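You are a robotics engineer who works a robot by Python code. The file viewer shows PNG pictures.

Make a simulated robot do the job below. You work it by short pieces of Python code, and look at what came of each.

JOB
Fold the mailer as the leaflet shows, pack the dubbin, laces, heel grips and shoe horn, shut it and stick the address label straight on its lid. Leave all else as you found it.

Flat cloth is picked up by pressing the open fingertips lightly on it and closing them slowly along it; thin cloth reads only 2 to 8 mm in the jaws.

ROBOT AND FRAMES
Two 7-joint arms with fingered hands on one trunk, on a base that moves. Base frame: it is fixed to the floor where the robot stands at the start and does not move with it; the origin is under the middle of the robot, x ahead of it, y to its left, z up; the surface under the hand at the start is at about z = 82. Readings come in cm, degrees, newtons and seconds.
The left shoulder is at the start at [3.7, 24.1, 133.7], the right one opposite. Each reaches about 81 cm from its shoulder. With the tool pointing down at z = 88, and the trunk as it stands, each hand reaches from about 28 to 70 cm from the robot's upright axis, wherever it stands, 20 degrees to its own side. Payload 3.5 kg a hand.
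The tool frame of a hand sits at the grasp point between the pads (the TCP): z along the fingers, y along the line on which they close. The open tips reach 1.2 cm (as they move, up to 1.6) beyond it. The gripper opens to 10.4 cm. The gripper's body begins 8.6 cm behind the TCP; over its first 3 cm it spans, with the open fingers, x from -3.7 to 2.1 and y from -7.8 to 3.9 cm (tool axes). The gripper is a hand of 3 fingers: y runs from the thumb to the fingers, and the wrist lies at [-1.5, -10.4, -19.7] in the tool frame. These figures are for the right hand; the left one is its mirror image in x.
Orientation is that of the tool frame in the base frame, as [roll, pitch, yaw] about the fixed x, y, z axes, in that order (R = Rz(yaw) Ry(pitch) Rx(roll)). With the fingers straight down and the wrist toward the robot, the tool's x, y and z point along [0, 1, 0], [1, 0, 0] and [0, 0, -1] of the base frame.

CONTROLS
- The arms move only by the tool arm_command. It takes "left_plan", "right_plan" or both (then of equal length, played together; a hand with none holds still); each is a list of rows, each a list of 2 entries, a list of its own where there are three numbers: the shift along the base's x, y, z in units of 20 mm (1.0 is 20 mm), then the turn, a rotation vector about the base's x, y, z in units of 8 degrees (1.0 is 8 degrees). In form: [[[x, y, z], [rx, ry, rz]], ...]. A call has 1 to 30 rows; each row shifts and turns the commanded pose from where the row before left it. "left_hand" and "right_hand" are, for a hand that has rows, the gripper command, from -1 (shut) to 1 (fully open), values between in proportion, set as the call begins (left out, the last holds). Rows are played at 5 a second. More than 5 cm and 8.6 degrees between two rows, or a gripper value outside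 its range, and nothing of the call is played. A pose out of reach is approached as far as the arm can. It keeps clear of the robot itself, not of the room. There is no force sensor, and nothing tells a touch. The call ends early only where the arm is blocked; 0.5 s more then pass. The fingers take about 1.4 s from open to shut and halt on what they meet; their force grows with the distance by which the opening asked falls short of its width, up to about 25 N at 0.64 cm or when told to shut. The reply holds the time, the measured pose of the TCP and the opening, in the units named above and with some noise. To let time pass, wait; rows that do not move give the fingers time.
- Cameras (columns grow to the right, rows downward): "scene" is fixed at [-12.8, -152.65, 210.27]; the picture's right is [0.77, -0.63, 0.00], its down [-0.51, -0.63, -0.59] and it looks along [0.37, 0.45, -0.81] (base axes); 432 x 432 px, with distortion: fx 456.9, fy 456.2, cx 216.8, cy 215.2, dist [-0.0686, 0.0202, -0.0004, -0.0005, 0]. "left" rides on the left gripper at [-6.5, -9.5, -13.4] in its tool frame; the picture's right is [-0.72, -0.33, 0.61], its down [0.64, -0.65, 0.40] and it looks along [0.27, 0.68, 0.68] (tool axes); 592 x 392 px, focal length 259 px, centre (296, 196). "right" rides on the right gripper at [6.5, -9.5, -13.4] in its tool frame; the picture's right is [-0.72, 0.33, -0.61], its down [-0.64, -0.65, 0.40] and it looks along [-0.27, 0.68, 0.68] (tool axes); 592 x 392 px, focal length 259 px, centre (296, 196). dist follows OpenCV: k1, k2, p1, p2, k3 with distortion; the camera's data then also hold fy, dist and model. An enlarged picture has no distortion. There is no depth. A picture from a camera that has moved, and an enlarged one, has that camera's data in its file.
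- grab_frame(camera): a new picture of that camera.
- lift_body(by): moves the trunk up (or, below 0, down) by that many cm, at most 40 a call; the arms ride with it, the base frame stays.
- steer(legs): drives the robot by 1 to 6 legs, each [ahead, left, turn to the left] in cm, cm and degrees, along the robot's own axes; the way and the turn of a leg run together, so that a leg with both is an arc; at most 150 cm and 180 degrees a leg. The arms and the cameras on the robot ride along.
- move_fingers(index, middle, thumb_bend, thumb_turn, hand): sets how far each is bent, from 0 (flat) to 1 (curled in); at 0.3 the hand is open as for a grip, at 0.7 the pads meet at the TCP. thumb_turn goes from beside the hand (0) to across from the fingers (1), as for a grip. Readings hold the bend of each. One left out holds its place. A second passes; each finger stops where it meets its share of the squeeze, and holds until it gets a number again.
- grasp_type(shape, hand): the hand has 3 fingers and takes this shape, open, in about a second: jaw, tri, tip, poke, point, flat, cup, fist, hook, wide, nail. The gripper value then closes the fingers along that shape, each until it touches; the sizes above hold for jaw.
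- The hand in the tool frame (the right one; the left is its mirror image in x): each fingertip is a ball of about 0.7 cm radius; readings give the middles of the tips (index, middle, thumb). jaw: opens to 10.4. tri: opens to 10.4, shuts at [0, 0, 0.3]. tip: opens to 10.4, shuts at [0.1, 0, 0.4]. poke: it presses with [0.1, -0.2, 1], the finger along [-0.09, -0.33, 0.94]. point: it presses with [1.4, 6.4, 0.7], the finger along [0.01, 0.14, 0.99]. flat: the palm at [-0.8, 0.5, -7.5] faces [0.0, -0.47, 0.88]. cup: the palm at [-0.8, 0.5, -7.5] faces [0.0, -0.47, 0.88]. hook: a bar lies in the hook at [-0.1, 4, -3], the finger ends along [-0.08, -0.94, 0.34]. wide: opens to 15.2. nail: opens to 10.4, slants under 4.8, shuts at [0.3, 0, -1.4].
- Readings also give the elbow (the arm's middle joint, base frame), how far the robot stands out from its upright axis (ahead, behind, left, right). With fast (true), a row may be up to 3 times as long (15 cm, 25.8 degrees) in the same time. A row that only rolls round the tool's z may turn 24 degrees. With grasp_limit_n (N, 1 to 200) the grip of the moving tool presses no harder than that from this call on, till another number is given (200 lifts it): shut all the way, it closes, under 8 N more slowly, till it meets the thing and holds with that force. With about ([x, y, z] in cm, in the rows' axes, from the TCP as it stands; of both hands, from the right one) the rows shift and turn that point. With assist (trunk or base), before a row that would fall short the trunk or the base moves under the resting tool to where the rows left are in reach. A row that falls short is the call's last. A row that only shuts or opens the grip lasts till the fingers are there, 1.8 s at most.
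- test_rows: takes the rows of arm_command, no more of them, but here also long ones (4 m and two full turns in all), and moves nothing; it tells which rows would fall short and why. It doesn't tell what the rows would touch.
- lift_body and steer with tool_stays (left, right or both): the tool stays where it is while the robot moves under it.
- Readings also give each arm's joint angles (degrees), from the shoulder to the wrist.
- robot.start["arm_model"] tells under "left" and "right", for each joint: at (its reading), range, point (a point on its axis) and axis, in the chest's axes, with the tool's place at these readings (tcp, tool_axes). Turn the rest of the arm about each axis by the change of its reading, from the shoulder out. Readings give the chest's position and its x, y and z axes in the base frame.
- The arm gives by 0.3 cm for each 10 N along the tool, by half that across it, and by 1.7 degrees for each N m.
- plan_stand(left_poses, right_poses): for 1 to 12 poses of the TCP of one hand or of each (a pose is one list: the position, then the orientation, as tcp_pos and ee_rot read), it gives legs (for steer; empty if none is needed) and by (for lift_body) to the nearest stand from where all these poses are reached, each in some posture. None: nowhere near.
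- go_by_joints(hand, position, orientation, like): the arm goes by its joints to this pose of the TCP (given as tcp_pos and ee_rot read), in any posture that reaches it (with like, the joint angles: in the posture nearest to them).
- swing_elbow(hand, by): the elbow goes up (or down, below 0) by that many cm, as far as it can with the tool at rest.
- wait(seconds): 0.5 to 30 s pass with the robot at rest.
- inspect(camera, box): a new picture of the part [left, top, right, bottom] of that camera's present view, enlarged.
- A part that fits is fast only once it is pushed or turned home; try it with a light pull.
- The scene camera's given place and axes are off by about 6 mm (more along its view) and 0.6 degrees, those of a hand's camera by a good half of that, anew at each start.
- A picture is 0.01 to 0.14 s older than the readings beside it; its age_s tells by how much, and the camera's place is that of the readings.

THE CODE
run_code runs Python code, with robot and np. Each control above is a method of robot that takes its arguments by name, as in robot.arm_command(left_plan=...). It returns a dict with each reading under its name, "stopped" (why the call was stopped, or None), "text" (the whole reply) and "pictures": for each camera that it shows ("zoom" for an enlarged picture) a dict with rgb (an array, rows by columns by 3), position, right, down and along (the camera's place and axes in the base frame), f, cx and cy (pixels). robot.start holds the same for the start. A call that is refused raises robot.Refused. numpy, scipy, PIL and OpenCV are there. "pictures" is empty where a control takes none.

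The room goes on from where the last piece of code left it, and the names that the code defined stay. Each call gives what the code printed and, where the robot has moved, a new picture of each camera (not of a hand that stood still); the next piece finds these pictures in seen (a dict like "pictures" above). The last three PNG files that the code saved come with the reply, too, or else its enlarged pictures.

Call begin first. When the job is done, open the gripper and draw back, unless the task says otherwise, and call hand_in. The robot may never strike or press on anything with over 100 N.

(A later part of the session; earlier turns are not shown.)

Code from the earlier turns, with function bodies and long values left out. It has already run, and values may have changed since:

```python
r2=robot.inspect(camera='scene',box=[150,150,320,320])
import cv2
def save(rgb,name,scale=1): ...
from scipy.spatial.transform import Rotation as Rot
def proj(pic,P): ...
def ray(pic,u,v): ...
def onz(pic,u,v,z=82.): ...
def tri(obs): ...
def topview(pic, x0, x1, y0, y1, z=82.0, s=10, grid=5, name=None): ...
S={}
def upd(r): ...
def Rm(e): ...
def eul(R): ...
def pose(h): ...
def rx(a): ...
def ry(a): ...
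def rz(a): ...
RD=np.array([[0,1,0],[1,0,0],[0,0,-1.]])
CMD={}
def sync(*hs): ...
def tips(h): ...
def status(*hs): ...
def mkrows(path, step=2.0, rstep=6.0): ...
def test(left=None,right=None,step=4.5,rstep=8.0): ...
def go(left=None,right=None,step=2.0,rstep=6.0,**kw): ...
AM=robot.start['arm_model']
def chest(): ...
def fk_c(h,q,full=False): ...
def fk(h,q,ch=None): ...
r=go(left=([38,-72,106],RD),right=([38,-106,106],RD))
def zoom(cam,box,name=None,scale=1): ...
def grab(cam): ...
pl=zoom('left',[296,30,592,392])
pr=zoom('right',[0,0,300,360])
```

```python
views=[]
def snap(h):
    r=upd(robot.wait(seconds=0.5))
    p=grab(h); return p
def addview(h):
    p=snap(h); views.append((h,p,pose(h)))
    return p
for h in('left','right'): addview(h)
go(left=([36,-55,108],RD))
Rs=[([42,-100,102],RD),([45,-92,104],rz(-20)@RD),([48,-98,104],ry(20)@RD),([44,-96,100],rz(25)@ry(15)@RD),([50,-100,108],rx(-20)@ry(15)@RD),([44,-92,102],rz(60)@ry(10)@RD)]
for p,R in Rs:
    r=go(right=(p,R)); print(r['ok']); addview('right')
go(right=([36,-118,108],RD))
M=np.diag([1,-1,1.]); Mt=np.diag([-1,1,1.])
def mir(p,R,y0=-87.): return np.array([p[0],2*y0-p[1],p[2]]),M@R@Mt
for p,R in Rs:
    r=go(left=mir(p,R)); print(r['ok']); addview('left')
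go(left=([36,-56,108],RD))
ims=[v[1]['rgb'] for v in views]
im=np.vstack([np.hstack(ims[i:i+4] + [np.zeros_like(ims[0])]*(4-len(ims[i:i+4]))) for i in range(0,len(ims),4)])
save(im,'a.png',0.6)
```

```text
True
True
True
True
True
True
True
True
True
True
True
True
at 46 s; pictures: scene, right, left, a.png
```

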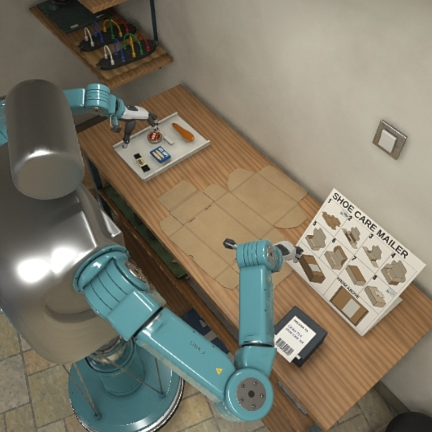

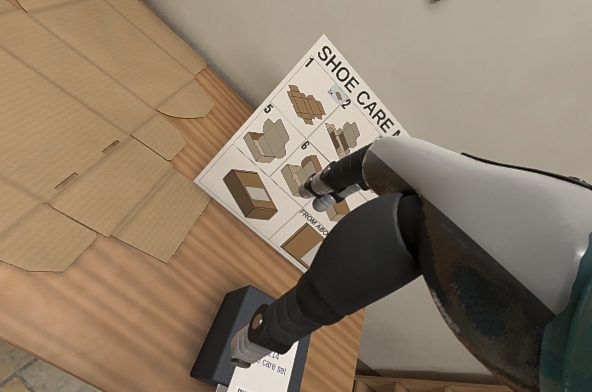

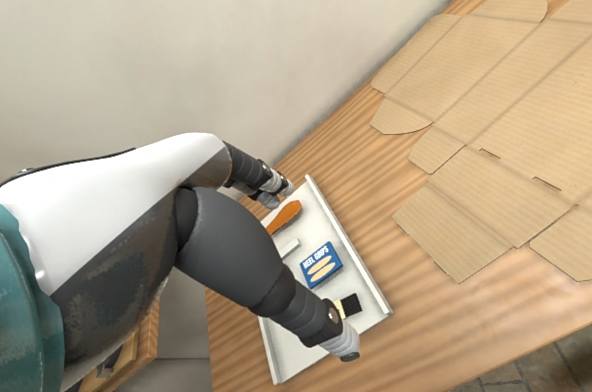

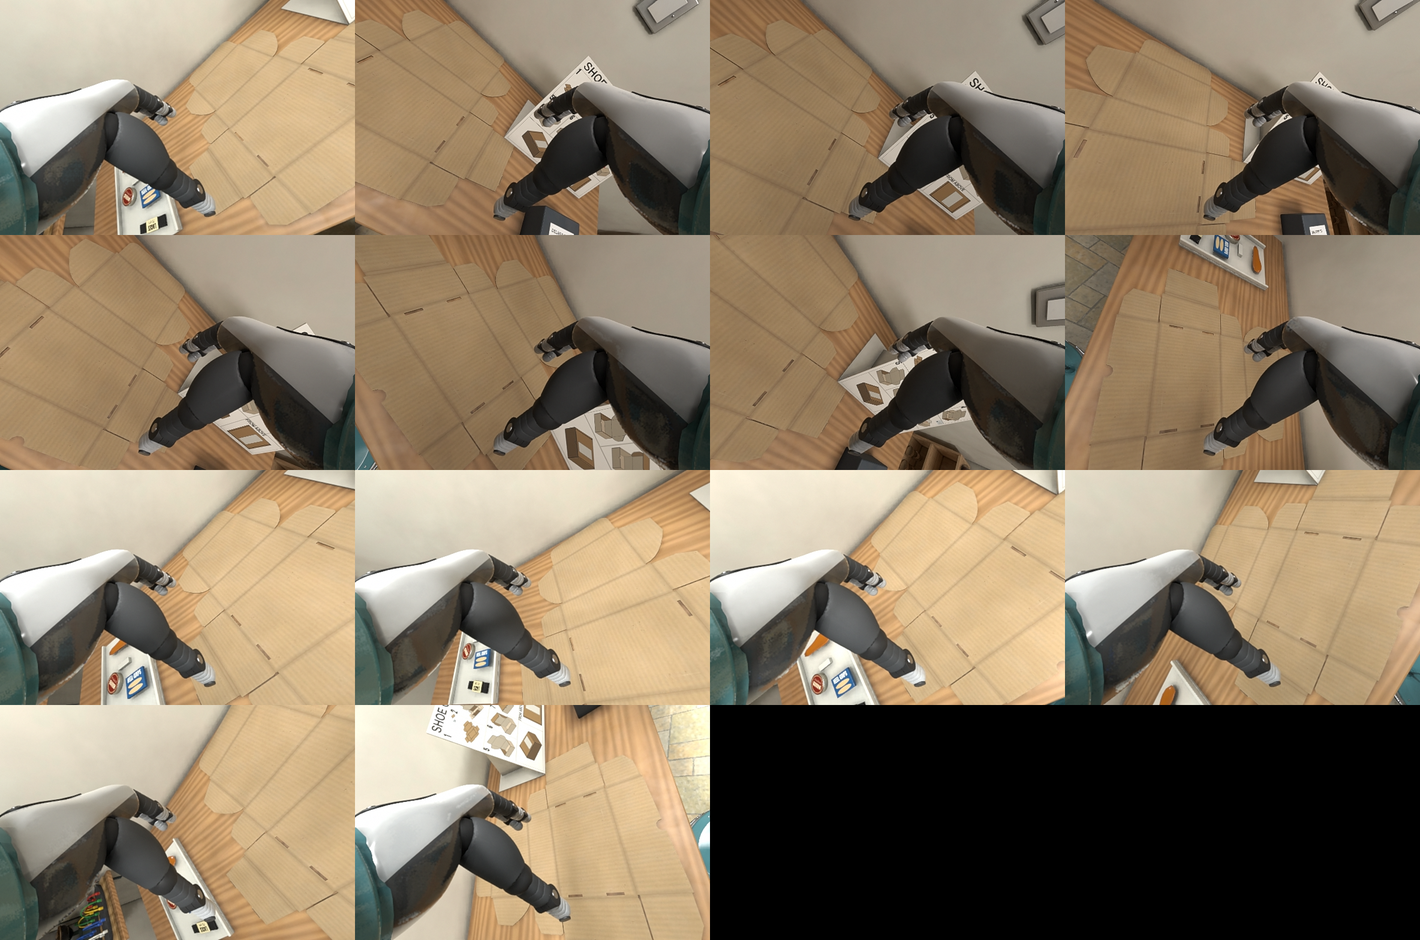

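```python
from scipy.optimize import least_squares
ref=r2['pictures']['zoom']
# feature pixels in top2.png (s=14, x1=85,y1=-50)
fp=[(372,551),(381,657),(669,526),(677,630),(543,585),(362,502),(379,707),(672,476),(690,679),(366,401),(652,377),(352,211),(634,188),(267,259),(727,218),(151,533),(167,714),(901,651),(275,510),(275,713),(763,466),(779,675),(787,745),(293,787),(265,437),(757,395),(390,804),(697,777),(795,665)]
F0=np.array([[85-v/14,-50-u/14,82] for u,v in fp])
def patch(pic,c,half,s=20,z=82.):
    im=topview(pic,c[0]-half,c[0]+half,c[1]-half,c[1]+half,z=z,s=s,grid=0).astype(np.float32)
    g=im.mean(-1); ch=(im[...,0]-im[...,1])/(g+1)*150
    g=np.log(g+1)*100
    f=lambda a:cv2.GaussianBlur(a,(0,0),2.0)-cv2.GaussianBlur(a,(0,0),14)
    return np.dstack([f(g),f(ch)])
hmask=np.zeros((392,592),np.uint8)
cv2.fillPoly(hmask,[np.array([(290,180),(370,128),(592,170),(592,392),(440,392),(410,290),(330,335),(240,378),(222,340),(300,260),(330,220)])],1)
def visible(h,pic,c,half):
    Q=np.array([[c[0]+a,c[1]+b,82] for a in(-half,0,half) for b in(-half,0,half)]);uv=proj(pic,Q)
    if (uv<2).any() or (uv[:,0]>589).any() or (uv[:,1]>389).any(): return False
    m=hmask if h=='right' else hmask[:,::-1]
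    return not m[uv[:,1].astype(int),uv[:,0].astype(int)].any()
obs=[]
for j,c in enumerate(F0):
    T=patch(ref,c,2.0)
    for i,(h,pic,ps) in enumerate(views):
        c2=c+[1.1,0.15,0]
        if not visible(h,pic,c2,2.3): continue
        I=patch(pic,c2,3.0)
        m=cv2.matchTemplate(I,T,cv2.TM_CCOEFF_NORMED); _,mx,_,(u,v)=cv2.minMaxLoc(m)
        if mx>0.65 and 0<u<m.shape[1]-1 and 0<v<m.shape[0]-1:
            P=c2+[-(v-20)/20,-(u-20)/20,0]; obs.append((i,j,proj(pic,P)))
print(len(obs))
def adj(pic,d):
    # d: rotvec(deg) and shift in camera axes
    C=np.array([pic['right'],pic['down'],pic['along']]).T
    C2=C@Rot.from_rotvec(np.radians(d[:3])).as_matrix()
    q=dict(pic);q['position']=pic['position']+C@d[3:6];q['right'],q['down'],q['along']=C2.T
    return q
nF=len(F0); refuv=proj(ref,F0)
def res(x):
    cal={'left':x[0:6],'right':x[6:12],'scene':x[12:18]};z=x[18]
    F=np.c_[x[19:19+2*nF].reshape(-1,2),np.full(nF,z)]; pv=x[19+2*nF:].reshape(-1,6)
    ps=[adj(adj(p,cal[h]),pv[i]) for i,(h,p,_) in enumerate(views)]
    r=[(proj(ps[i],F[j])-uv)/0.6 for i,j,uv in obs]
    r.append(((proj(adj(ref,cal['scene']),F)-refuv)/0.6).ravel())
    r.append(x[:12]/np.tile([.4,.4,.4,.3,.3,.3],2)); r.append(x[12:18]/np.array([.6,.6,.6,.6,.6,1.2]))
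    r.append((pv/np.array([.1,.1,.1,.04,.04,.04])).ravel())
    return np.concatenate(r)
x0=np.r_[np.zeros(18),82,(F0[:,:2]+[1.1,.15]).ravel(),np.zeros(6*len(views))]
sol=least_squares(res,x0,loss='soft_l1')
x=sol.x; CAL={'left':x[0:6],'right':x[6:12],'scene':x[12:18]}
print(CAL,x[18],np.sqrt(np.mean(res(x)[:2*len(obs)]**2))*.6)
cov=np.linalg.inv(sol.jac.T@sol.jac);print(np.sqrt(np.diag(cov))[:19])
FB=x[19:19+2*nF].reshape(-1,2);print(FB)
```

```text
187
{'left': array([ 0.2 , -0.07, -0.55, -0.02, -0.06,  0.14]), 'right': array([ 0.38, -0.05, -0.18,  0.06, -0.07,  0.36]), 'scene': array([ 0.29,  0.22, -0.24,  0.21, -0.2 , -0.07])} 82.42913230048133 0.1741605122610646
[0.14 0.14 0.15 0.11 0.1  0.12 0.15 0.14 0.15 0.11 0.11 0.12 0.14 0.15 0.16 0.42 0.4  0.49 0.14]
[[  46.84  -76.34]
 [  39.26  -77.04]
 [  48.69  -97.66]
 [  41.2   -98.25]
 [  44.42  -88.59]
 [  50.37  -75.62]
 [  35.66  -76.92]
 [  52.27  -97.79]
 [  37.69  -99.12]
 [  57.62  -75.86]
 [  59.38  -96.31]
 [  71.28  -74.77]
 [  72.98  -95.01]
 [  67.8   -68.72]
 [  70.82 -101.67]
 [  48.14  -60.55]
 [  35.14  -61.77]
 [  39.73 -114.27]
 [  49.78  -69.4 ]
 [  35.22  -69.51]
 [  53.   -104.34]
 [  37.99 -105.51]
 [  32.96 -106.13]
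 [  29.95  -70.79]
 [  55.07  -68.66]
 [  58.08 -103.91]
 [  28.72  -77.79]
 [  30.66  -99.65]
 [  38.7  -106.63]]
at 46 s; pictures: none, as the robot has not moved
```

```python
def zoom(cam,box,name=None,scale=1):
    p=robot.inspect(camera=cam,box=[int(b) for b in box])['pictures']['zoom']
    if name: save(p['rgb'],name,scale)
    return adj(p,CAL[cam])
def grab(cam): return adj(robot.grab_frame(camera=cam)['pictures'][cam],CAL[cam])
def planeview(pic,O,eu,ev,u0,u1,v0,v1,s=20,grid=1,name=None,lab=2):
    # picture: right=+eu, up=+ev
    W=int((u1-u0)*s);H=int((v1-v0)*s)
    uu,vv=np.meshgrid(u0+(np.arange(W)+.5)/s,v1-(np.arange(H)+.5)/s)
    P=np.array(O)+uu[...,None]*np.array(eu)+vv[...,None]*np.array(ev)
    m=(proj(pic,P)-0.5).astype(np.float32)
    im=cv2.remap(np.ascontiguousarray(pic['rgb']),m[...,0],m[...,1],cv2.INTER_CUBIC)
    if grid:
        ov=im.copy()
        for a in np.arange(np.ceil(u0/grid)*grid,u1,grid):
            cv2.line(ov,(int((a-u0)*s),0),(int((a-u0)*s),H),(0,255,255),1)
        for a in np.arange(np.ceil(v0/grid)*grid,v1,grid):
            cv2.line(ov,(0,int((v1-a)*s)),(W,int((v1-a)*s)),(0,255,255),1)
        im=cv2.addWeighted(ov,.15,im,.85,0)
        for a in np.arange(np.ceil(u0/lab)*lab,u1,lab): cv2.putText(im,f'{a:g}',(int((a-u0)*s)+1,12),0,.4,(255,255,0),1)
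        for a in np.arange(np.ceil(v0/lab)*lab,v1,lab): cv2.putText(im,f'{a:g}',(1,int((v1-a)*s)-1),0,.4,(255,255,0),1)
    if name: save(im,name)
    return im
B0=np.array([44.0,-87.32,82.4]);th=5.1
Bx=rz(th)[:,0];By=rz(th)[:,1]
planeview(adj(ref,CAL['scene']),B0,-By,Bx,-29,29,-17,37,s=20,name='a.png')
p=zoom('right',[0,90,240,290]); planeview(p,B0,-By,Bx,4,29,-16,16,s=35,name='b.png')
zoom('right',[30,150,220,276],'c.png',2)
```

```text
at 46 s; pictures: a.png, b.png, c.png
```

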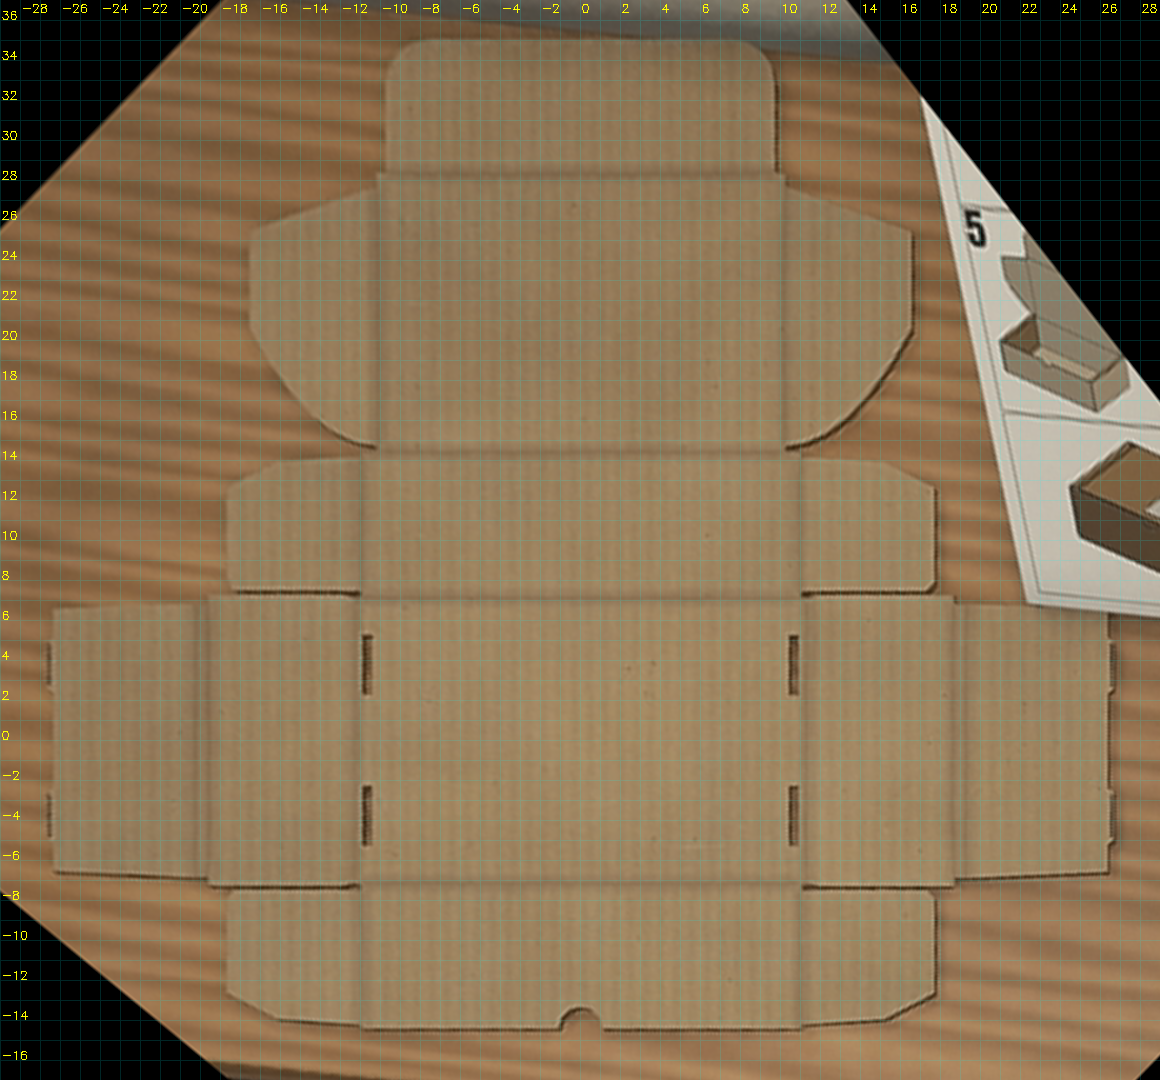

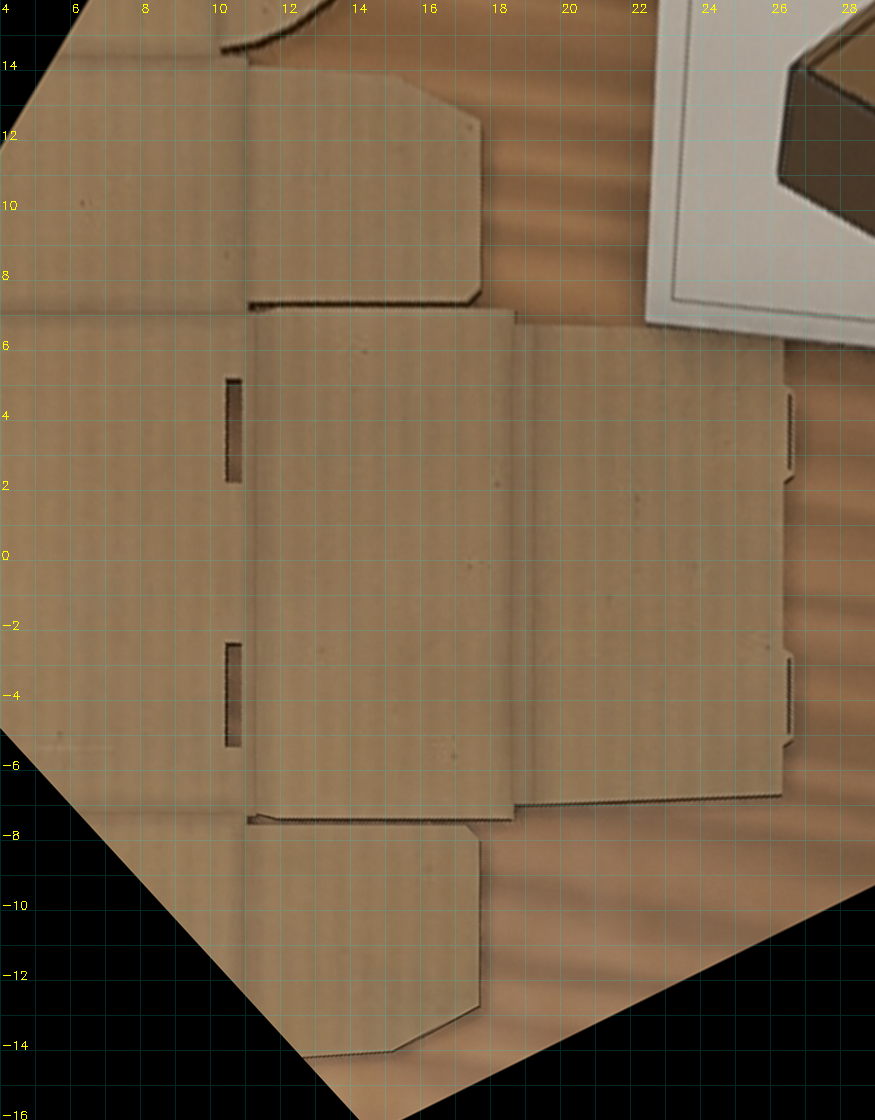

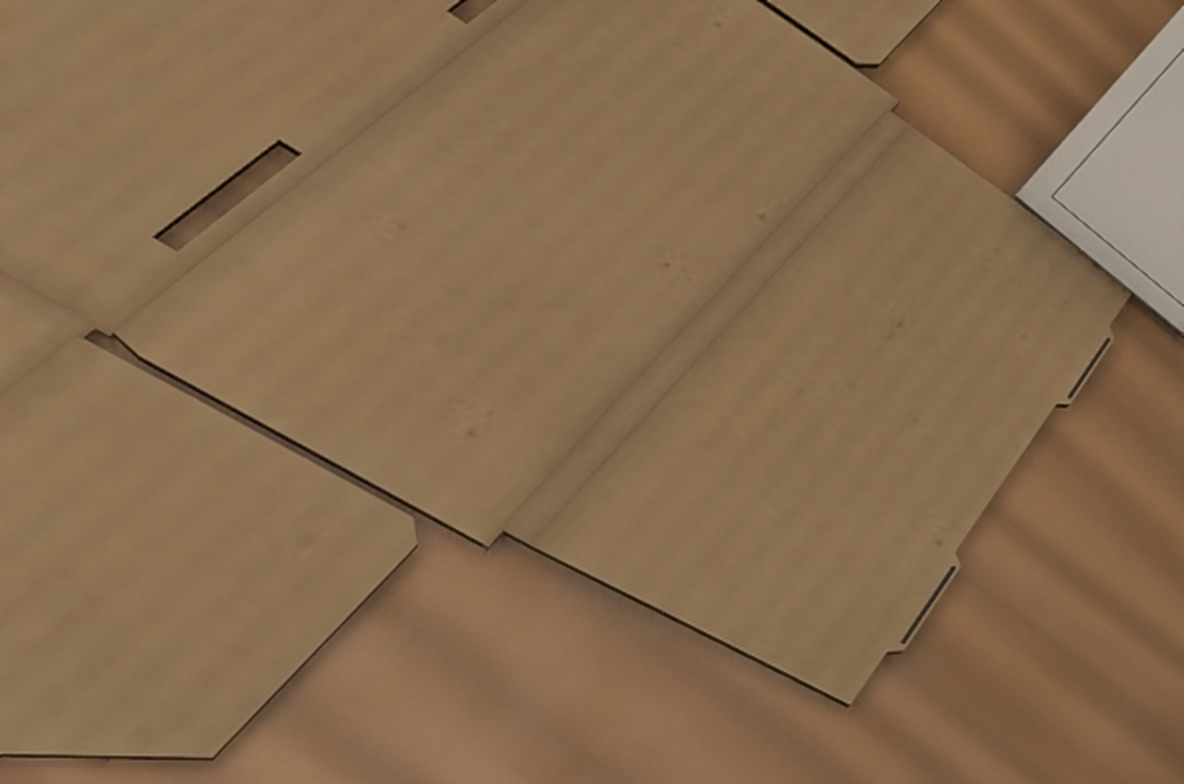

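```python
go(right=([42,-104,104],RD))
FT={}
for b in np.arange(0,1.01,0.1):
    r=upd(robot.move_fingers(index=float(b),middle=float(b),thumb_bend=0.1,thumb_turn=0.2,hand='right'))
    print(round(b,1),S['right_bend'],S['right_fingertips']); FT[('f',round(b,1))]=(S['right_bend'],S['right_fingertips'])
robot.move_fingers(index=0.,middle=0.,hand='right')
for t in (1.0,0.75,0.5,0.25,0.0):
  for b in (0,0.15,0.3,0.5,0.7,0.85,1.0):
    r=upd(robot.move_fingers(thumb_bend=float(b),thumb_turn=t,hand='right'))
    print(t,b,S['right_bend'],S['right_fingertips'][2]); FT[('t',t,b)]=(S['right_bend'],S['right_fingertips'])
r=upd(robot.grasp_type(shape='nail',hand='right'))
for g in (1,0.5,0,-0.2,-0.4,-0.6,-0.8,-1):
    r=upd(robot.arm_command(right_plan=[[[0,0,0],[0,0,0]]],right_hand=g))
    print(g,S['right_width'],S['right_bend'],S['right_fingertips'])
```

```text
0.0 [0.17, 0.04, 0.17, 0.71] [[0.85, 7.49, -0.54], [-1.19, 10.09, -1.45], [4.22, -7.37, -1.24]]
0.1 [0.1, 0.1, 0.14, 0.4] [[1.03, 8.63, -1.31], [-1.1, 9.2, -0.65], [8.34, -6.5, -3.93]]
0.2 [0.2, 0.2, 0.18, 0.2] [[0.76, 7.31, -0.36], [-1.08, 7.73, -0.01], [9.87, -5.39, -6.06]]
0.3 [0.3, 0.3, 0.15, 0.19] [[0.63, 5.84, 0.35], [-1.17, 5.87, 0.29], [9.95, -5.48, -6.08]]
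0.4 [0.3, 0.4, 0.14, 0.19] [[0.59, 5.64, 0.35], [-1.03, 4.64, 0.27], [9.9, -5.48, -6.15]]
0.5 [0.4, 0.5, 0.13, 0.19] [[0.64, 4.46, 0.45], [-1.1, 3.34, 0.47], [9.9, -5.48, -6.15]]
0.6 [0.6, 0.6, 0.09, 0.19] [[0.65, 2.01, 0.36], [-1.18, 2.1, 0.38], [9.89, -5.59, -6.24]]
0.7 [0.69, 0.7, 0.09, 0.19] [[0.53, 0.63, 0.44], [-1.07, 0.72, 0.44], [9.89, -5.59, -6.24]]
0.8 [0.76, 0.79, 0.09, 0.19] [[0.57, -0.7, -0.55], [-1.0, -0.9, -1.34], [9.89, -5.59, -6.24]]
0.9 [0.83, 0.89, 0.08, 0.19] [[0.46, -1.59, -2.2], [-0.85, -1.58, -3.64], [9.89, -5.59, -6.24]]
1.0 [0.91, 1.0, 0.08, 0.19] [[0.32, -1.59, -4.06], [-0.89, -0.89, -5.72], [9.89, -5.59, -6.24]]
1.0 0 [0.23, 0.33, 0.02, 0.47] [7.41, -7.19, -3.32]
1.0 0.15 [0.0, 0.14, 0.23, 0.93] [1.05, -7.33, -0.4]
1.0 0.3 [0.0, 0.0, 0.31, 0.98] [0.03, -5.9, 0.21]
1.0 0.5 [0.0, 0.0, 0.32, 1.0] [-0.24, -4.91, 0.4]
1.0 0.7 [0.0, 0.0, 0.33, 1.0] [-0.15, -1.98, 0.64]
1.0 0.85 [0.0, 0.0, 0.78, 0.95] [0.09, -0.23, 0.27]
1.0 1.0 [0.0, 0.0, 1.0, 0.68] [1.41, 3.06, -2.29]
0.75 0 [0.0, 0.0, 0.32, 0.68] [3.61, -4.55, 0.14]
0.75 0.15 [0.0, 0.0, 0.25, 0.72] [3.98, -7.15, -0.89]
0.75 0.3 [0.0, 0.0, 0.32, 0.76] [3.85, -6.11, -0.42]
0.75 0.5 [0.0, 0.0, 0.32, 0.79] [3.64, -5.14, 0.02]
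0.75 0.7 [0.0, 0.0, 0.32, 0.84] [3.25, -1.97, 0.26]
0.75 0.85 [0.0, 0.0, 0.87, 0.57] [3.05, 0.88, -0.74]
0.75 1.0 [0.0, 0.0, 1.0, 0.33] [3.02, 3.28, -3.21]
0.5 0 [0.0, 0.0, 0.32, 0.35] [7.89, -4.16, -2.48]
0.5 0.15 [0.0, 0.0, 0.24, 0.52] [7.19, -6.7, -2.71]
0.5 0.3 [0.0, 0.0, 0.32, 0.54] [7.15, -5.69, -2.13]
0.5 0.5 [0.0, 0.0, 0.32, 0.57] [7.01, -4.54, -1.73]
0.5 0.7 [0.0, 0.0, 0.76, 0.47] [6.28, -1.56, -1.09]
0.5 0.85 [0.0, 0.0, 0.88, 0.29] [5.3, 1.32, -1.85]
0.5 1.0 [0.0, 0.0, 1.0, 0.3] [3.78, 3.54, -3.83]
0.25 0 [0.0, 0.0, 0.33, 0.24] [9.66, -4.1, -4.68]
0.25 0.15 [0.0, 0.0, 0.2, 0.24] [9.56, -5.54, -5.2]
0.25 0.3 [0.0, 0.0, 0.29, 0.24] [9.65, -4.4, -4.83]
0.25 0.5 [0.0, 0.0, 0.46, 0.25] [8.85, -1.98, -4.09]
0.25 0.7 [0.0, 0.0, 0.73, 0.25] [8.01, 0.29, -3.26]
0.25 0.85 [0.0, 0.0, 0.86, 0.25] [5.98, 2.57, -3.63]
0.25 1.0 [0.0, 0.0, 1.0, 0.2] [3.63, 4.0, -4.48]
0.0 0 [0.0, 0.0, 0.33, 0.03] [10.81, -1.97, -7.6]
0.0 0.15 [0.0, 0.0, 0.17, 0.03] [10.8, -3.88, -8.61]
0.0 0.3 [0.0, 0.0, 0.34, 0.03] [10.8, -2.88, -8.02]
0.0 0.5 [0.0, 0.0, 0.4, 0.09] [10.1, -0.51, -7.37]
0.0 0.7 [0.0, 0.0, 0.33, 0.08] [9.36, 1.59, -6.86]
0.0 0.85 [0.0, 0.0, 0.83, 0.18] [7.95, 2.83, -5.75]
0.0 1.0 [0.0, 0.0, 1.0, 0.07] [3.87, 4.25, -5.03]
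1 9.88 [0.3, 0.93, 0.33, 0.97] [[0.0, 5.76, 0.14], [-0.92, -0.26, -4.64], [0.08, -5.95, 0.21]]
0.5 7.7 [0.4, 0.93, 0.41, 0.99] [[-0.03, 4.48, 0.41], [-0.88, -0.41, -4.75], [-0.04, -4.63, 0.34]]
0 3.97 [0.68, 0.95, 0.39, 1.0] [[0.13, 2.28, -1.16], [-0.86, -0.42, -5.17], [0.07, -2.51, -1.13]]
-0.2 4.27 [0.64, 0.93, 0.41, 1.0] [[0.09, 2.81, -1.48], [-0.95, -0.4, -4.7], [0.14, -2.93, -1.47]]
-0.4 3.14 [0.7, 0.93, 0.5, 1.0] [[0.19, 2.2, -1.38], [-0.95, -0.4, -4.7], [0.17, -2.36, -1.55]]
-0.6 2.22 [0.72, 0.93, 0.5, 1.0] [[0.36, 1.79, -1.35], [-0.92, -0.39, -4.8], [0.18, -1.87, -1.46]]
-0.8 1.07 [0.74, 0.93, 0.5, 1.0] [[0.24, 1.21, -1.42], [-0.92, -0.39, -4.8], [0.35, -1.29, -1.5]]
-1 0.01 [0.76, 0.93, 0.51, 1.0] [[0.39, 0.41, -1.27], [-0.92, -0.39, -4.8], [0.17, -0.74, -1.49]]
at 110 s; pictures: scene, right
```

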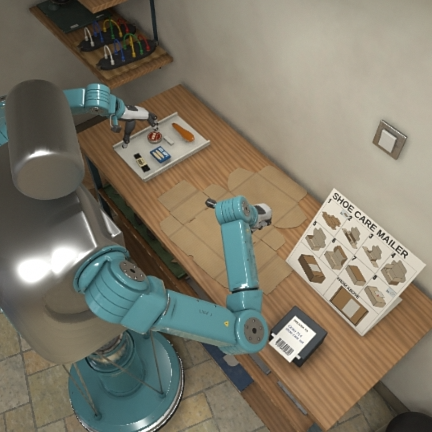

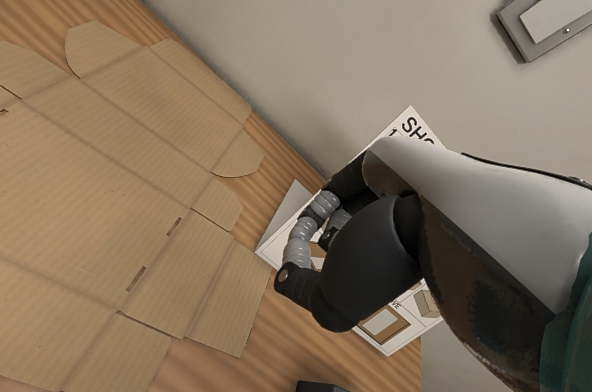

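```python
Rv=rx(60)@RD
print(test(right=([46,-88,101],Rv),left=([40,-70,112],RD)))
r=go(right=([46,-88,101],Rv),left=([40,-70,112],RD))
status()
def cam_box(cam,P,half):
    pic=grab(cam); uv=proj(pic,P); d=np.linalg.norm(np.array(P)-pic['position']); hp=half/d*pic['f']
    H,W=pic['rgb'].shape[:2]; a=W/H
    hw=min(hp*a,W/2);hh=min(hp,H/2)
    u=np.clip(uv[0],hw,W-hw);v=np.clip(uv[1],hh,H-hh)
    return [u-hw,v-hh,u+hw,v+hh]
def look(cam,P,half,name=None,scale=1.6):
    return zoom(cam,cam_box(cam,P,half),name,scale)
def handview(h,cam,name,half=11,s=35):
    p,R=pose(h); pic=look(cam,p-R[:,2]*4,half)
    return planeview(pic,p,R[:,1]*(1 if h=='left' else -1),-R[:,2],-11,11,-3,15,s=s,name=name)
ims=[]
robot.arm_command(right_plan=[[[0,0,0],[0,0,0]]],right_hand=-0.2); upd(robot.wait(seconds=1))
handview('right','left','a.png')
p,R=pose('right');look('left',p-R[:,2],4,'b.png',2)
print(S['right_fingertips'])
```

```text
every row is in reach
left fingertips at the last pose, as now bent (base frame): [[45.8, -70.6, 111.6], [45.9, -68.9, 111.5], [34.1, -69.9, 111.7]]
right fingertips at the last pose, as now bent (base frame): [[46.4, -89.0, 101.9], [45.6, -92.6, 102.5], [45.3, -89.2, 101.8]]
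left p [ 39.92 -70.01 111.94] err [-0.08 -0.01 -0.06] roterr [-0.1  0.2 -0.1] w 10.36 bend [0.3, 0.3, 0.3, 0.97] 
   tips [[45.75, -70.59, 111.57], [45.82, -68.91, 111.53], [33.96, -69.96, 111.78]] 
   q [49.0, 34.7, -41.9, 123.8, 33.1, -104.0, 52.8] elbow [17.75, -47.36, 117.32]
right p [ 45.95 -87.88 100.88] err [-0.05  0.12 -0.12] roterr [ 0.2   0.1  -0.03] w 0.01 bend [0.77, 1.0, 0.51, 1.0] 
   tips [[46.24, -88.94, 101.94], [45.74, -93.38, 103.01], [45.39, -89.05, 101.77]] 
   q [27.2, 21.4, -37.6, 89.6, 55.6, -33.4, 44.6] elbow [11.7, -120.82, 108.76]
[[0.08, 2.79, -1.37], [-0.9, -0.42, -4.7], [0.04, -2.78, -1.44]]
at 114 s; pictures: scene, right, left, a.png, b.png
```

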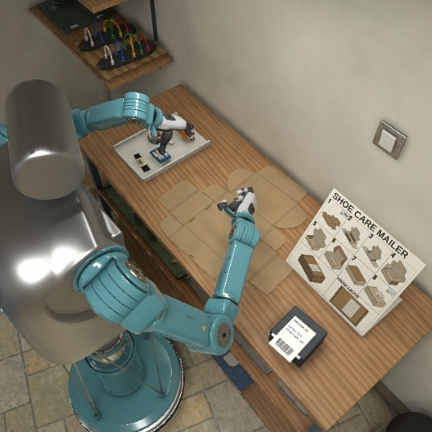

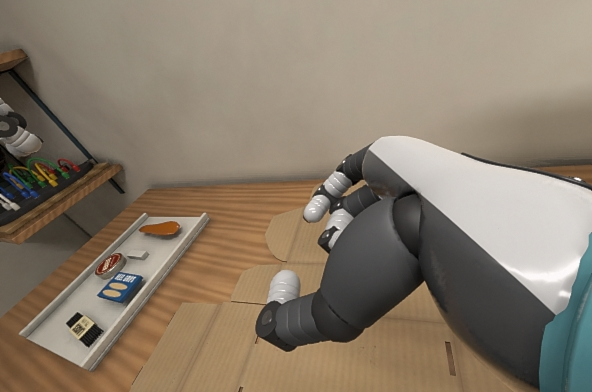

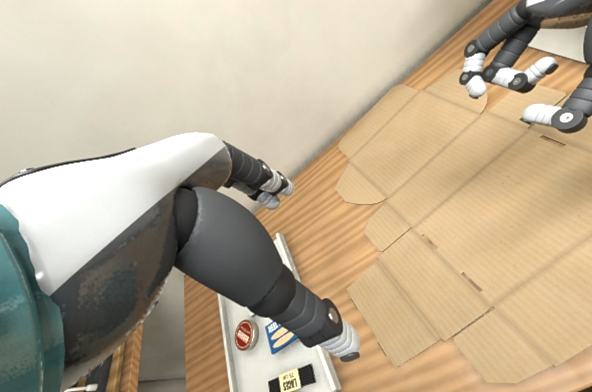

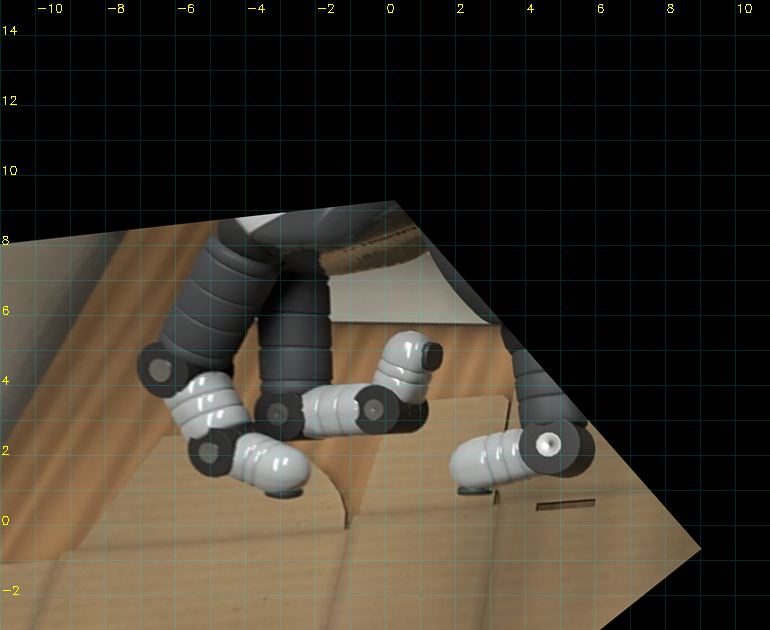

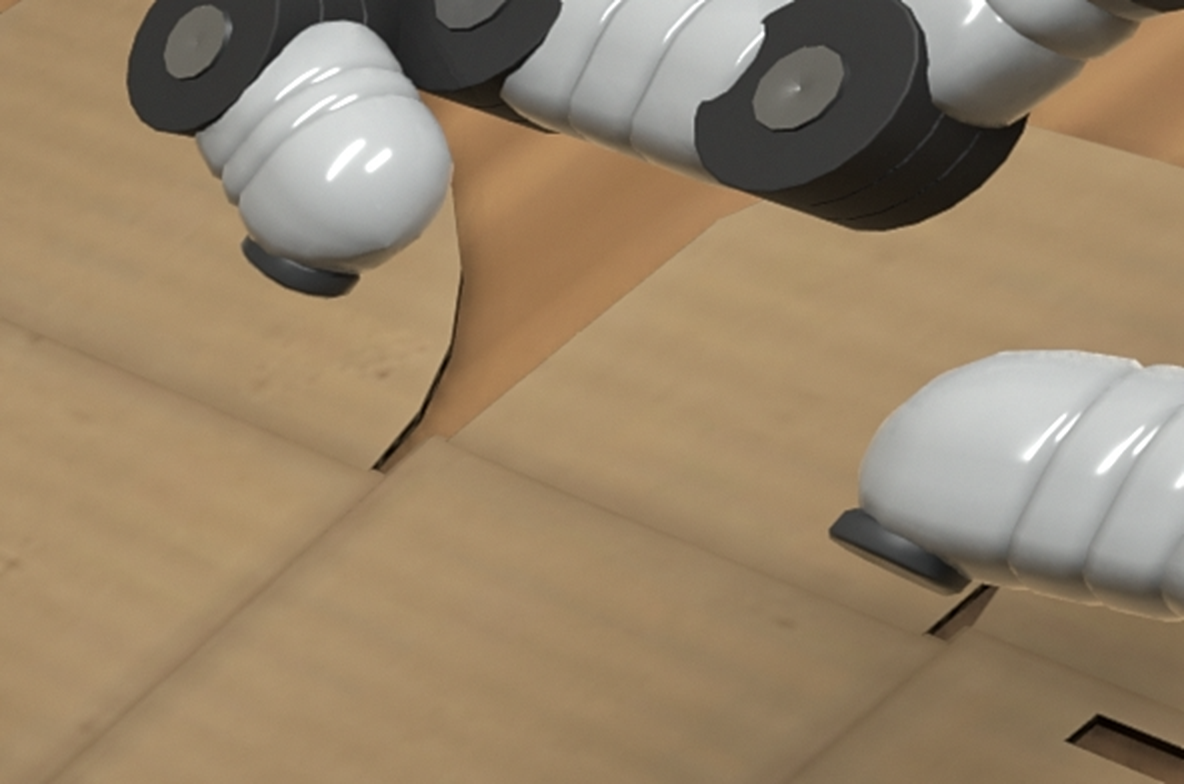

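```python
r=go(left=([42,-72,114],rz(-20)@rx(-15)@RD))
def hv(s=22):
    p,R=pose('right'); pic=look('left',p-R[:,2]*6,13)
    return planeview(pic,p,-R[:,1],-R[:,2],-13,11,-3,19,s=s)
ims=[]
for sh,g in(('jaw',1),('jaw',-0.5),('jaw',-1),('poke',None),('point',None),('flat',None)):
    upd(robot.grasp_type(shape=sh,hand='right'))
    if g is not None: robot.arm_command(right_plan=[[[0,0,0],[0,0,0]]],right_hand=g)
    upd(robot.wait(seconds=1)); print(sh,g,S['right_bend'],S['right_fingertips'])
    ims.append(hv())
save(np.vstack([np.hstack(ims[:3]),np.hstack(ims[3:])]),'a.png')
ims=[]
for sh,g in(('hook',None),('tip',-1),('wide',None),('fist',None),('tri',-1),('cup',None)):
    upd(robot.grasp_type(shape=sh,hand='right'))
    if g is not None: robot.arm_command(right_plan=[[[0,0,0],[0,0,0]]],right_hand=g)
    upd(robot.wait(seconds=1)); print(sh,g,S['right_bend'],S['right_fingertips'])
    ims.append(hv())
save(np.vstack([np.hstack(ims[:3]),np.hstack(ims[3:])]),'b.png')
upd(robot.grasp_type(shape='jaw',hand='right'));
```

```text
jaw 1 [0.3, 0.3, 0.3, 0.97] [[0.51, 5.9, 0.31], [-1.1, 5.92, 0.32], [0.13, -6.03, 0.19]]
jaw -0.5 [0.6, 0.6, 0.6, 1.0] [[0.58, 1.95, 0.41], [-1.13, 2.0, 0.41], [0.1, -2.09, 0.3]]
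jaw -1 [0.71, 0.72, 0.72, 1.0] [[0.71, 0.23, 0.41], [-1.14, 0.27, 0.29], [-0.17, -0.18, 0.22]]
poke None [0.6, 0.93, 0.0, 0.08] [[-0.03, 1.25, 0.6], [-0.92, -0.37, -4.69], [3.62, 3.82, -3.06]]
point None [0.29, 1.0, 1.0, 0.87] [[1.45, 6.29, 0.0], [-1.02, -0.68, -5.84], [1.85, 3.14, -2.57]]
flat None [0.01, 0.0, 0.32, 0.0] [[1.14, 9.58, -2.55], [-1.11, 10.56, -1.89], [4.1, 5.52, -4.7]]
hook None [0.59, 0.53, 0.73, 0.13] [[0.82, 3.36, -1.68], [-1.08, 3.67, -1.03], [5.08, 4.9, -4.17]]
tip -1 [0.71, 0.98, 0.72, 1.0] [[0.24, 0.16, 0.32], [-0.98, -0.38, -5.41], [-0.45, -0.38, 0.18]]
wide None [0.14, 0.16, 0.0, 1.0] [[0.61, 8.2, -1.48], [-1.07, 8.28, -1.29], [0.0, -8.35, -1.44]]
fist None [1.0, 1.0, 0.85, 0.85] [[0.54, -0.57, -5.82], [-0.92, -0.72, -5.87], [2.0, 1.84, -1.95]]
tri -1 [0.72, 0.74, 0.77, 1.0] [[0.96, -0.14, 0.11], [-0.96, -0.6, -0.12], [0.12, 0.81, -0.31]]
cup None [0.0, 0.0, 0.75, 0.25] [[1.92, 9.85, -2.76], [-0.87, 11.01, -2.46], [5.44, 4.0, -3.52]]
at 156 s; pictures: scene, right, left, a.png, b.png
```

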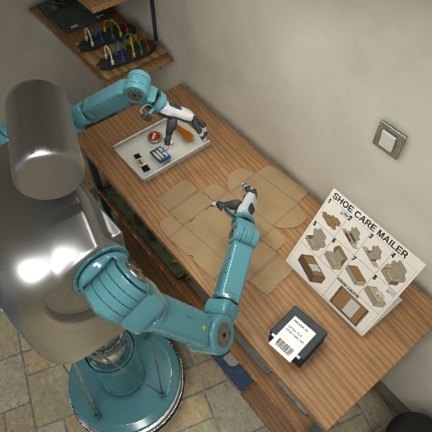

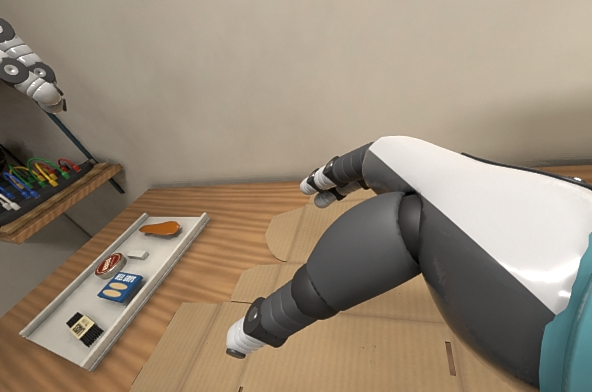

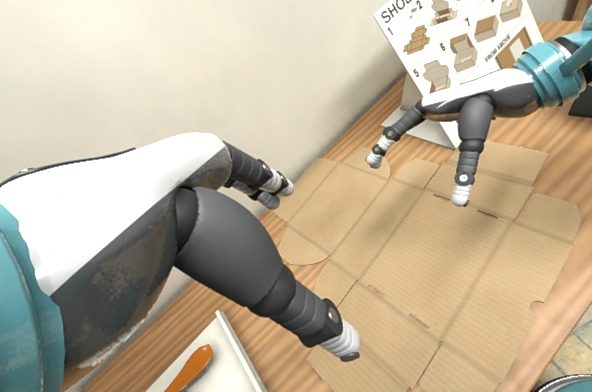

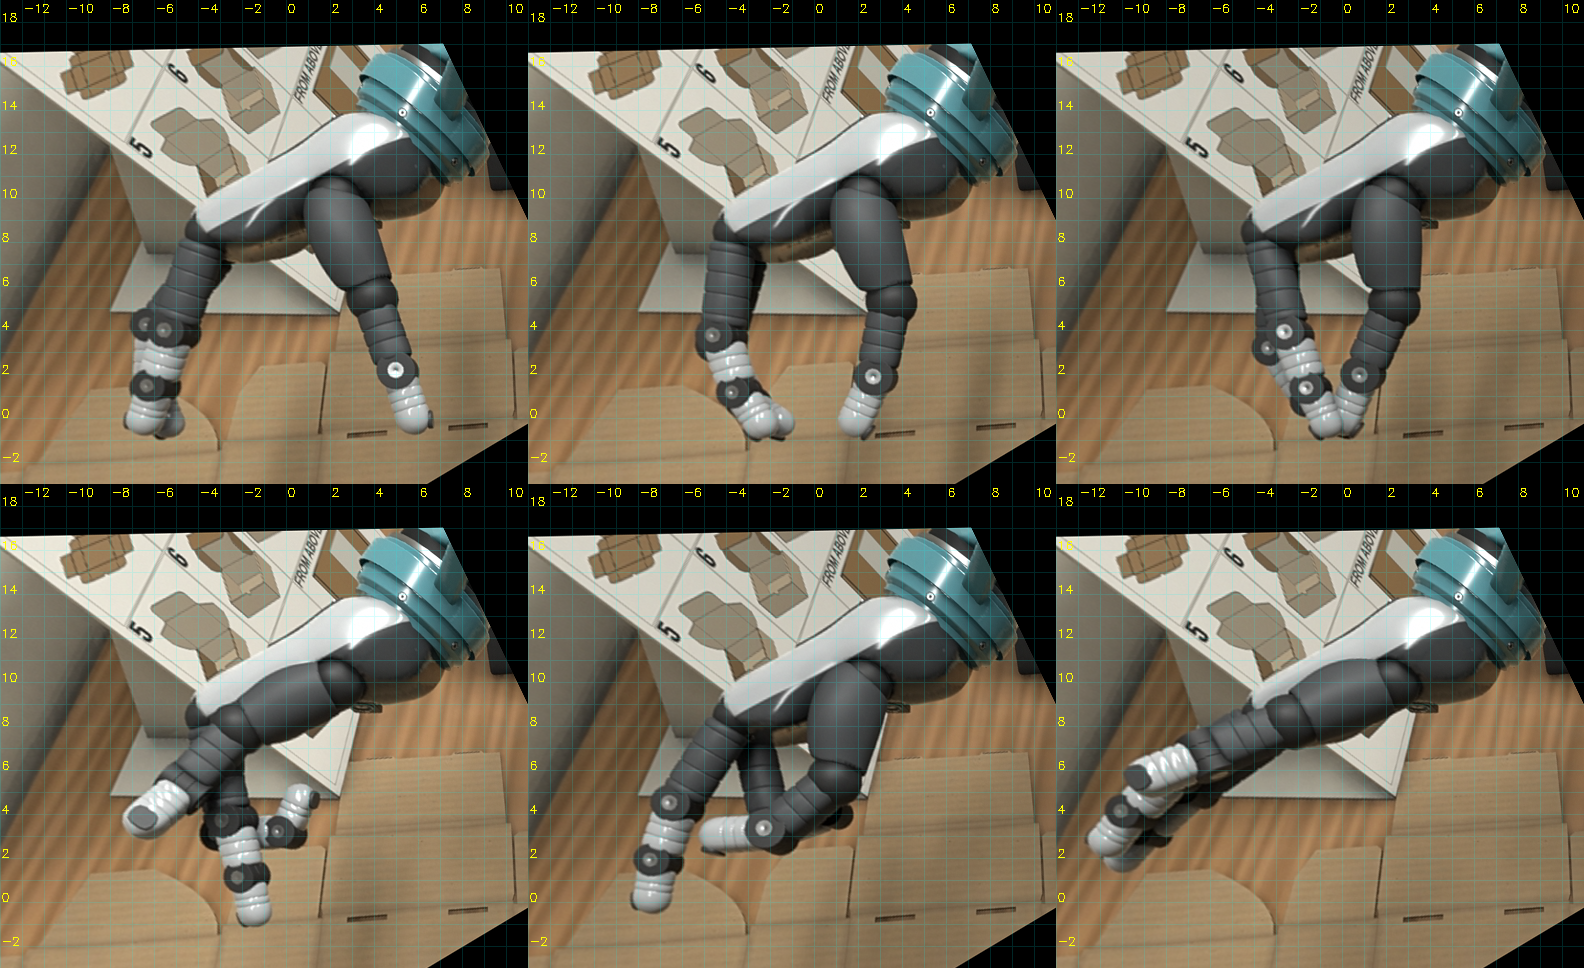

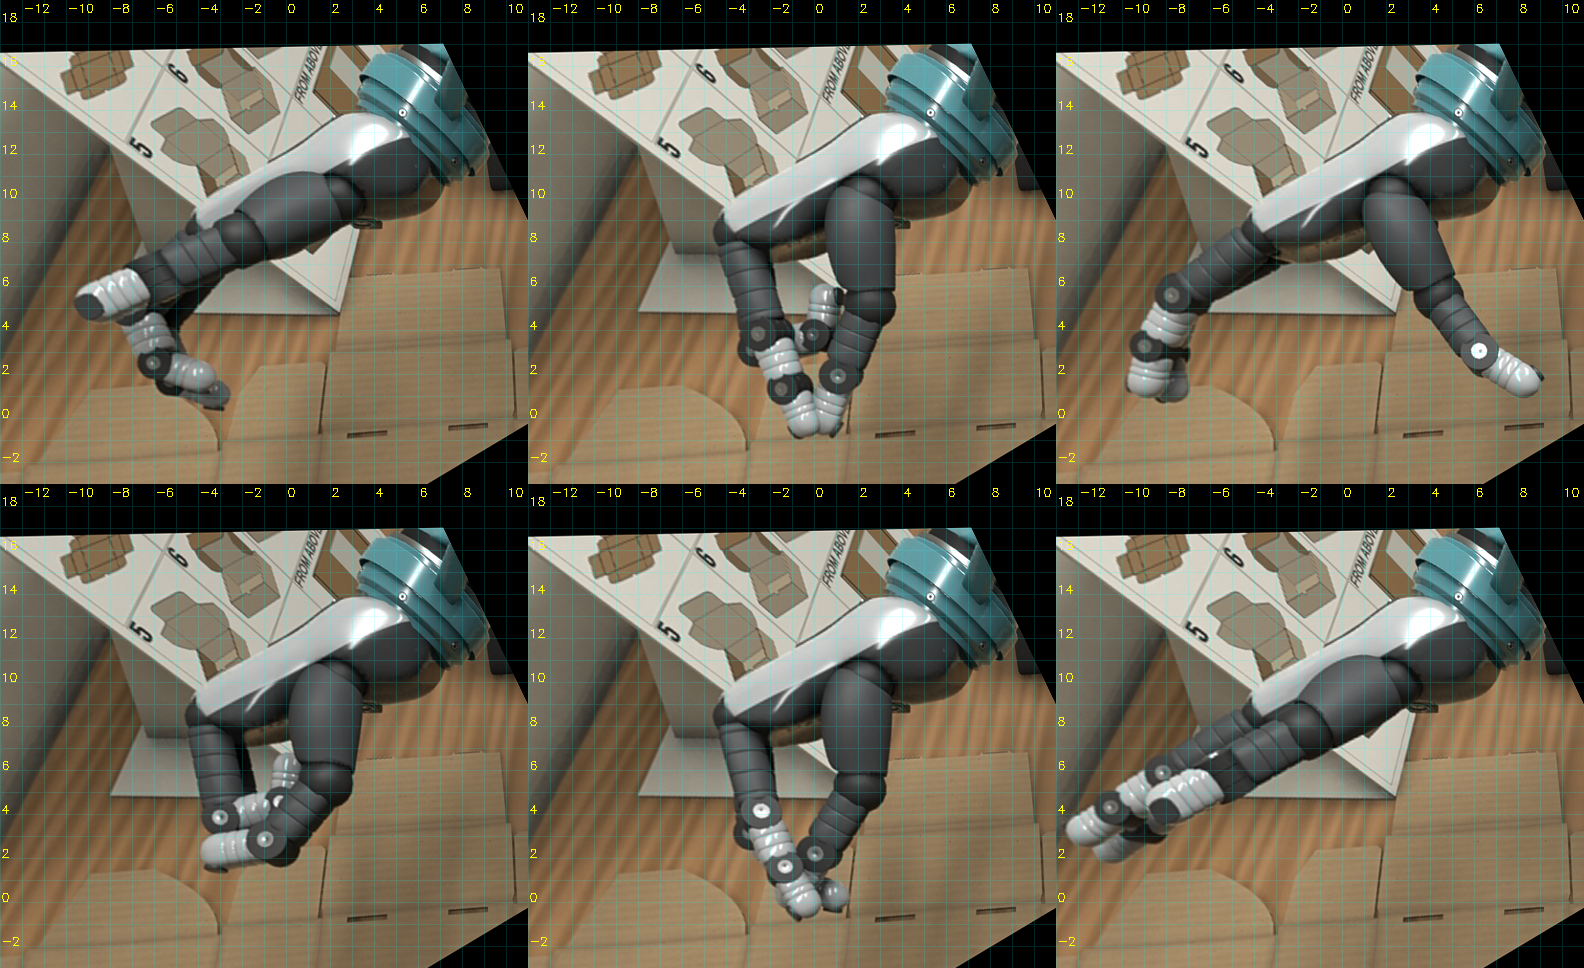

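```python
r=go(left=([40,-62,104],RD),right=([44,-87.3,96],rz(5.1)@RD))
r=go(right=([44,-87.3,85],rz(5.1)@RD))
def avg(h,n=3):
    P=[];T=[];E=[]
    for i in range(n):
        upd(robot.wait(seconds=0.5)); p,R=pose(h);P.append(p);T.append(np.array(S[h+'_fingertips']));E.append(np.degrees(Rot.from_matrix(R@CMD[h][1].T).as_rotvec()))
    return np.mean(P,0),np.mean(T,0),np.mean(E,0)
for z in (84.2,83.9,83.7,83.5,83.35,83.2,83.05,82.9):
    go(right=([44,-87.3,z],None))
    p,T,E=avg('right',2); print(z,p-CMD['right'][0],E,T.ravel(),tips('right')[:,2])
```

```text
84.2 [-0.12 -0.11  0.05] [ 0.31 -0.07 -0.2 ] [ 0.69  5.86  0.39 -1.08  5.94  0.49  0.04 -5.93  0.2 ] [83.87 83.76 84.04]
83.9 [-0.11 -0.15  0.13] [ 0.31 -0.07 -0.2 ] [ 0.69  5.86  0.39 -1.08  5.94  0.49  0.04 -5.93  0.2 ] [83.66 83.55 83.83]
83.7 [-0.1  -0.19 -0.15] [ 0.31 -0.07 -0.2 ] [ 0.69  5.86  0.39 -1.08  5.94  0.49  0.04 -5.93  0.2 ] [83.17 83.06 83.34]
83.5 [ 0.06 -0.1  -0.01] [ 0.31 -0.07 -0.2 ] [ 0.69  5.86  0.39 -1.08  5.94  0.49  0.04 -5.93  0.2 ] [83.11 83.   83.28]
83.35 [-0.02 -0.05  0.04] [ 0.28 -0.38 -0.25] [ 0.69  5.86  0.39 -1.08  5.94  0.49  0.04 -5.93  0.2 ] [83.19 83.09 83.3 ]
83.2 [ 0.05 -0.02  0.31] [ 0.06 -0.7  -0.2 ] [ 0.69  5.86  0.39 -1.16  5.92  0.37  0.04 -5.93  0.2 ] [83.2  83.22 83.25]
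83.05 [ 0.04 -0.04  0.37] [ 0.28 -0.93 -0.3 ] [ 0.69  5.86  0.39 -1.16  5.92  0.37  0.04 -5.93  0.2 ] [83.1  83.12 83.11]
82.9 [0.06 0.01 0.46] [ 0.3  -1.13 -0.3 ] [ 0.69  5.86  0.39 -1.08  5.83  0.41 -0.01 -5.96  0.08] [83.07 83.1  83.16]
at 172 s; pictures: scene, right, left
```

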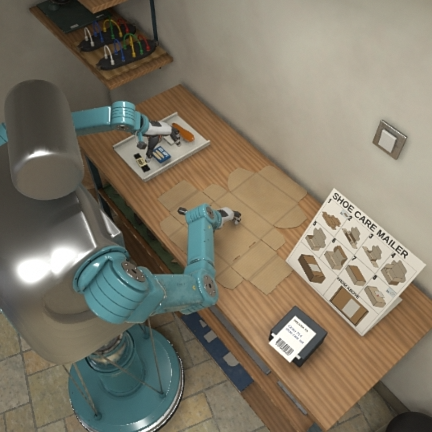

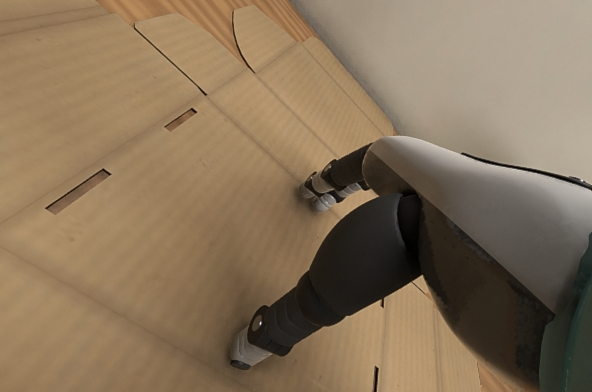

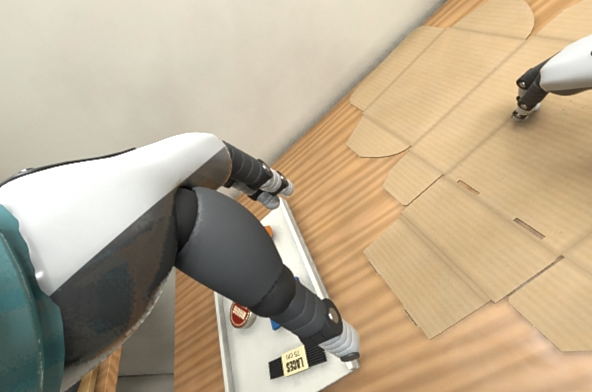

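```python
r=go(right=[([42,-87.3,83.05],rz(4)@RD),([36,-87.3,83.05],RD)],step=0.6,rstep=1)
status('right')
go(right=([36,-87.3,86],RD))
go(right=([40,-104,104],RD))
pl=grab('left');pr=grab('right')
topview(pr,15,75,-118,-56,z=82.4,s=15,name='a.png');topview(pl,15,75,-118,-56,z=82.4,s=15,name='b.png')
```

```text
right p [ 36.15 -87.43  83.35] err [ 0.15 -0.13  0.3 ] roterr [ 0.5 -0.9 -0. ] w 10.19 bend [0.3, 0.3, 0.3, 0.97] 
   tips [[42.02, -86.74, 83.06], [42.12, -88.53, 82.96], [30.07, -87.44, 83.02]] 
   q [26.5, 7.9, -64.7, 83.7, -9.8, -70.6, 68.1] elbow [11.2, -112.59, 106.62]
at 179 s; pictures: scene, right, a.png, b.png
```

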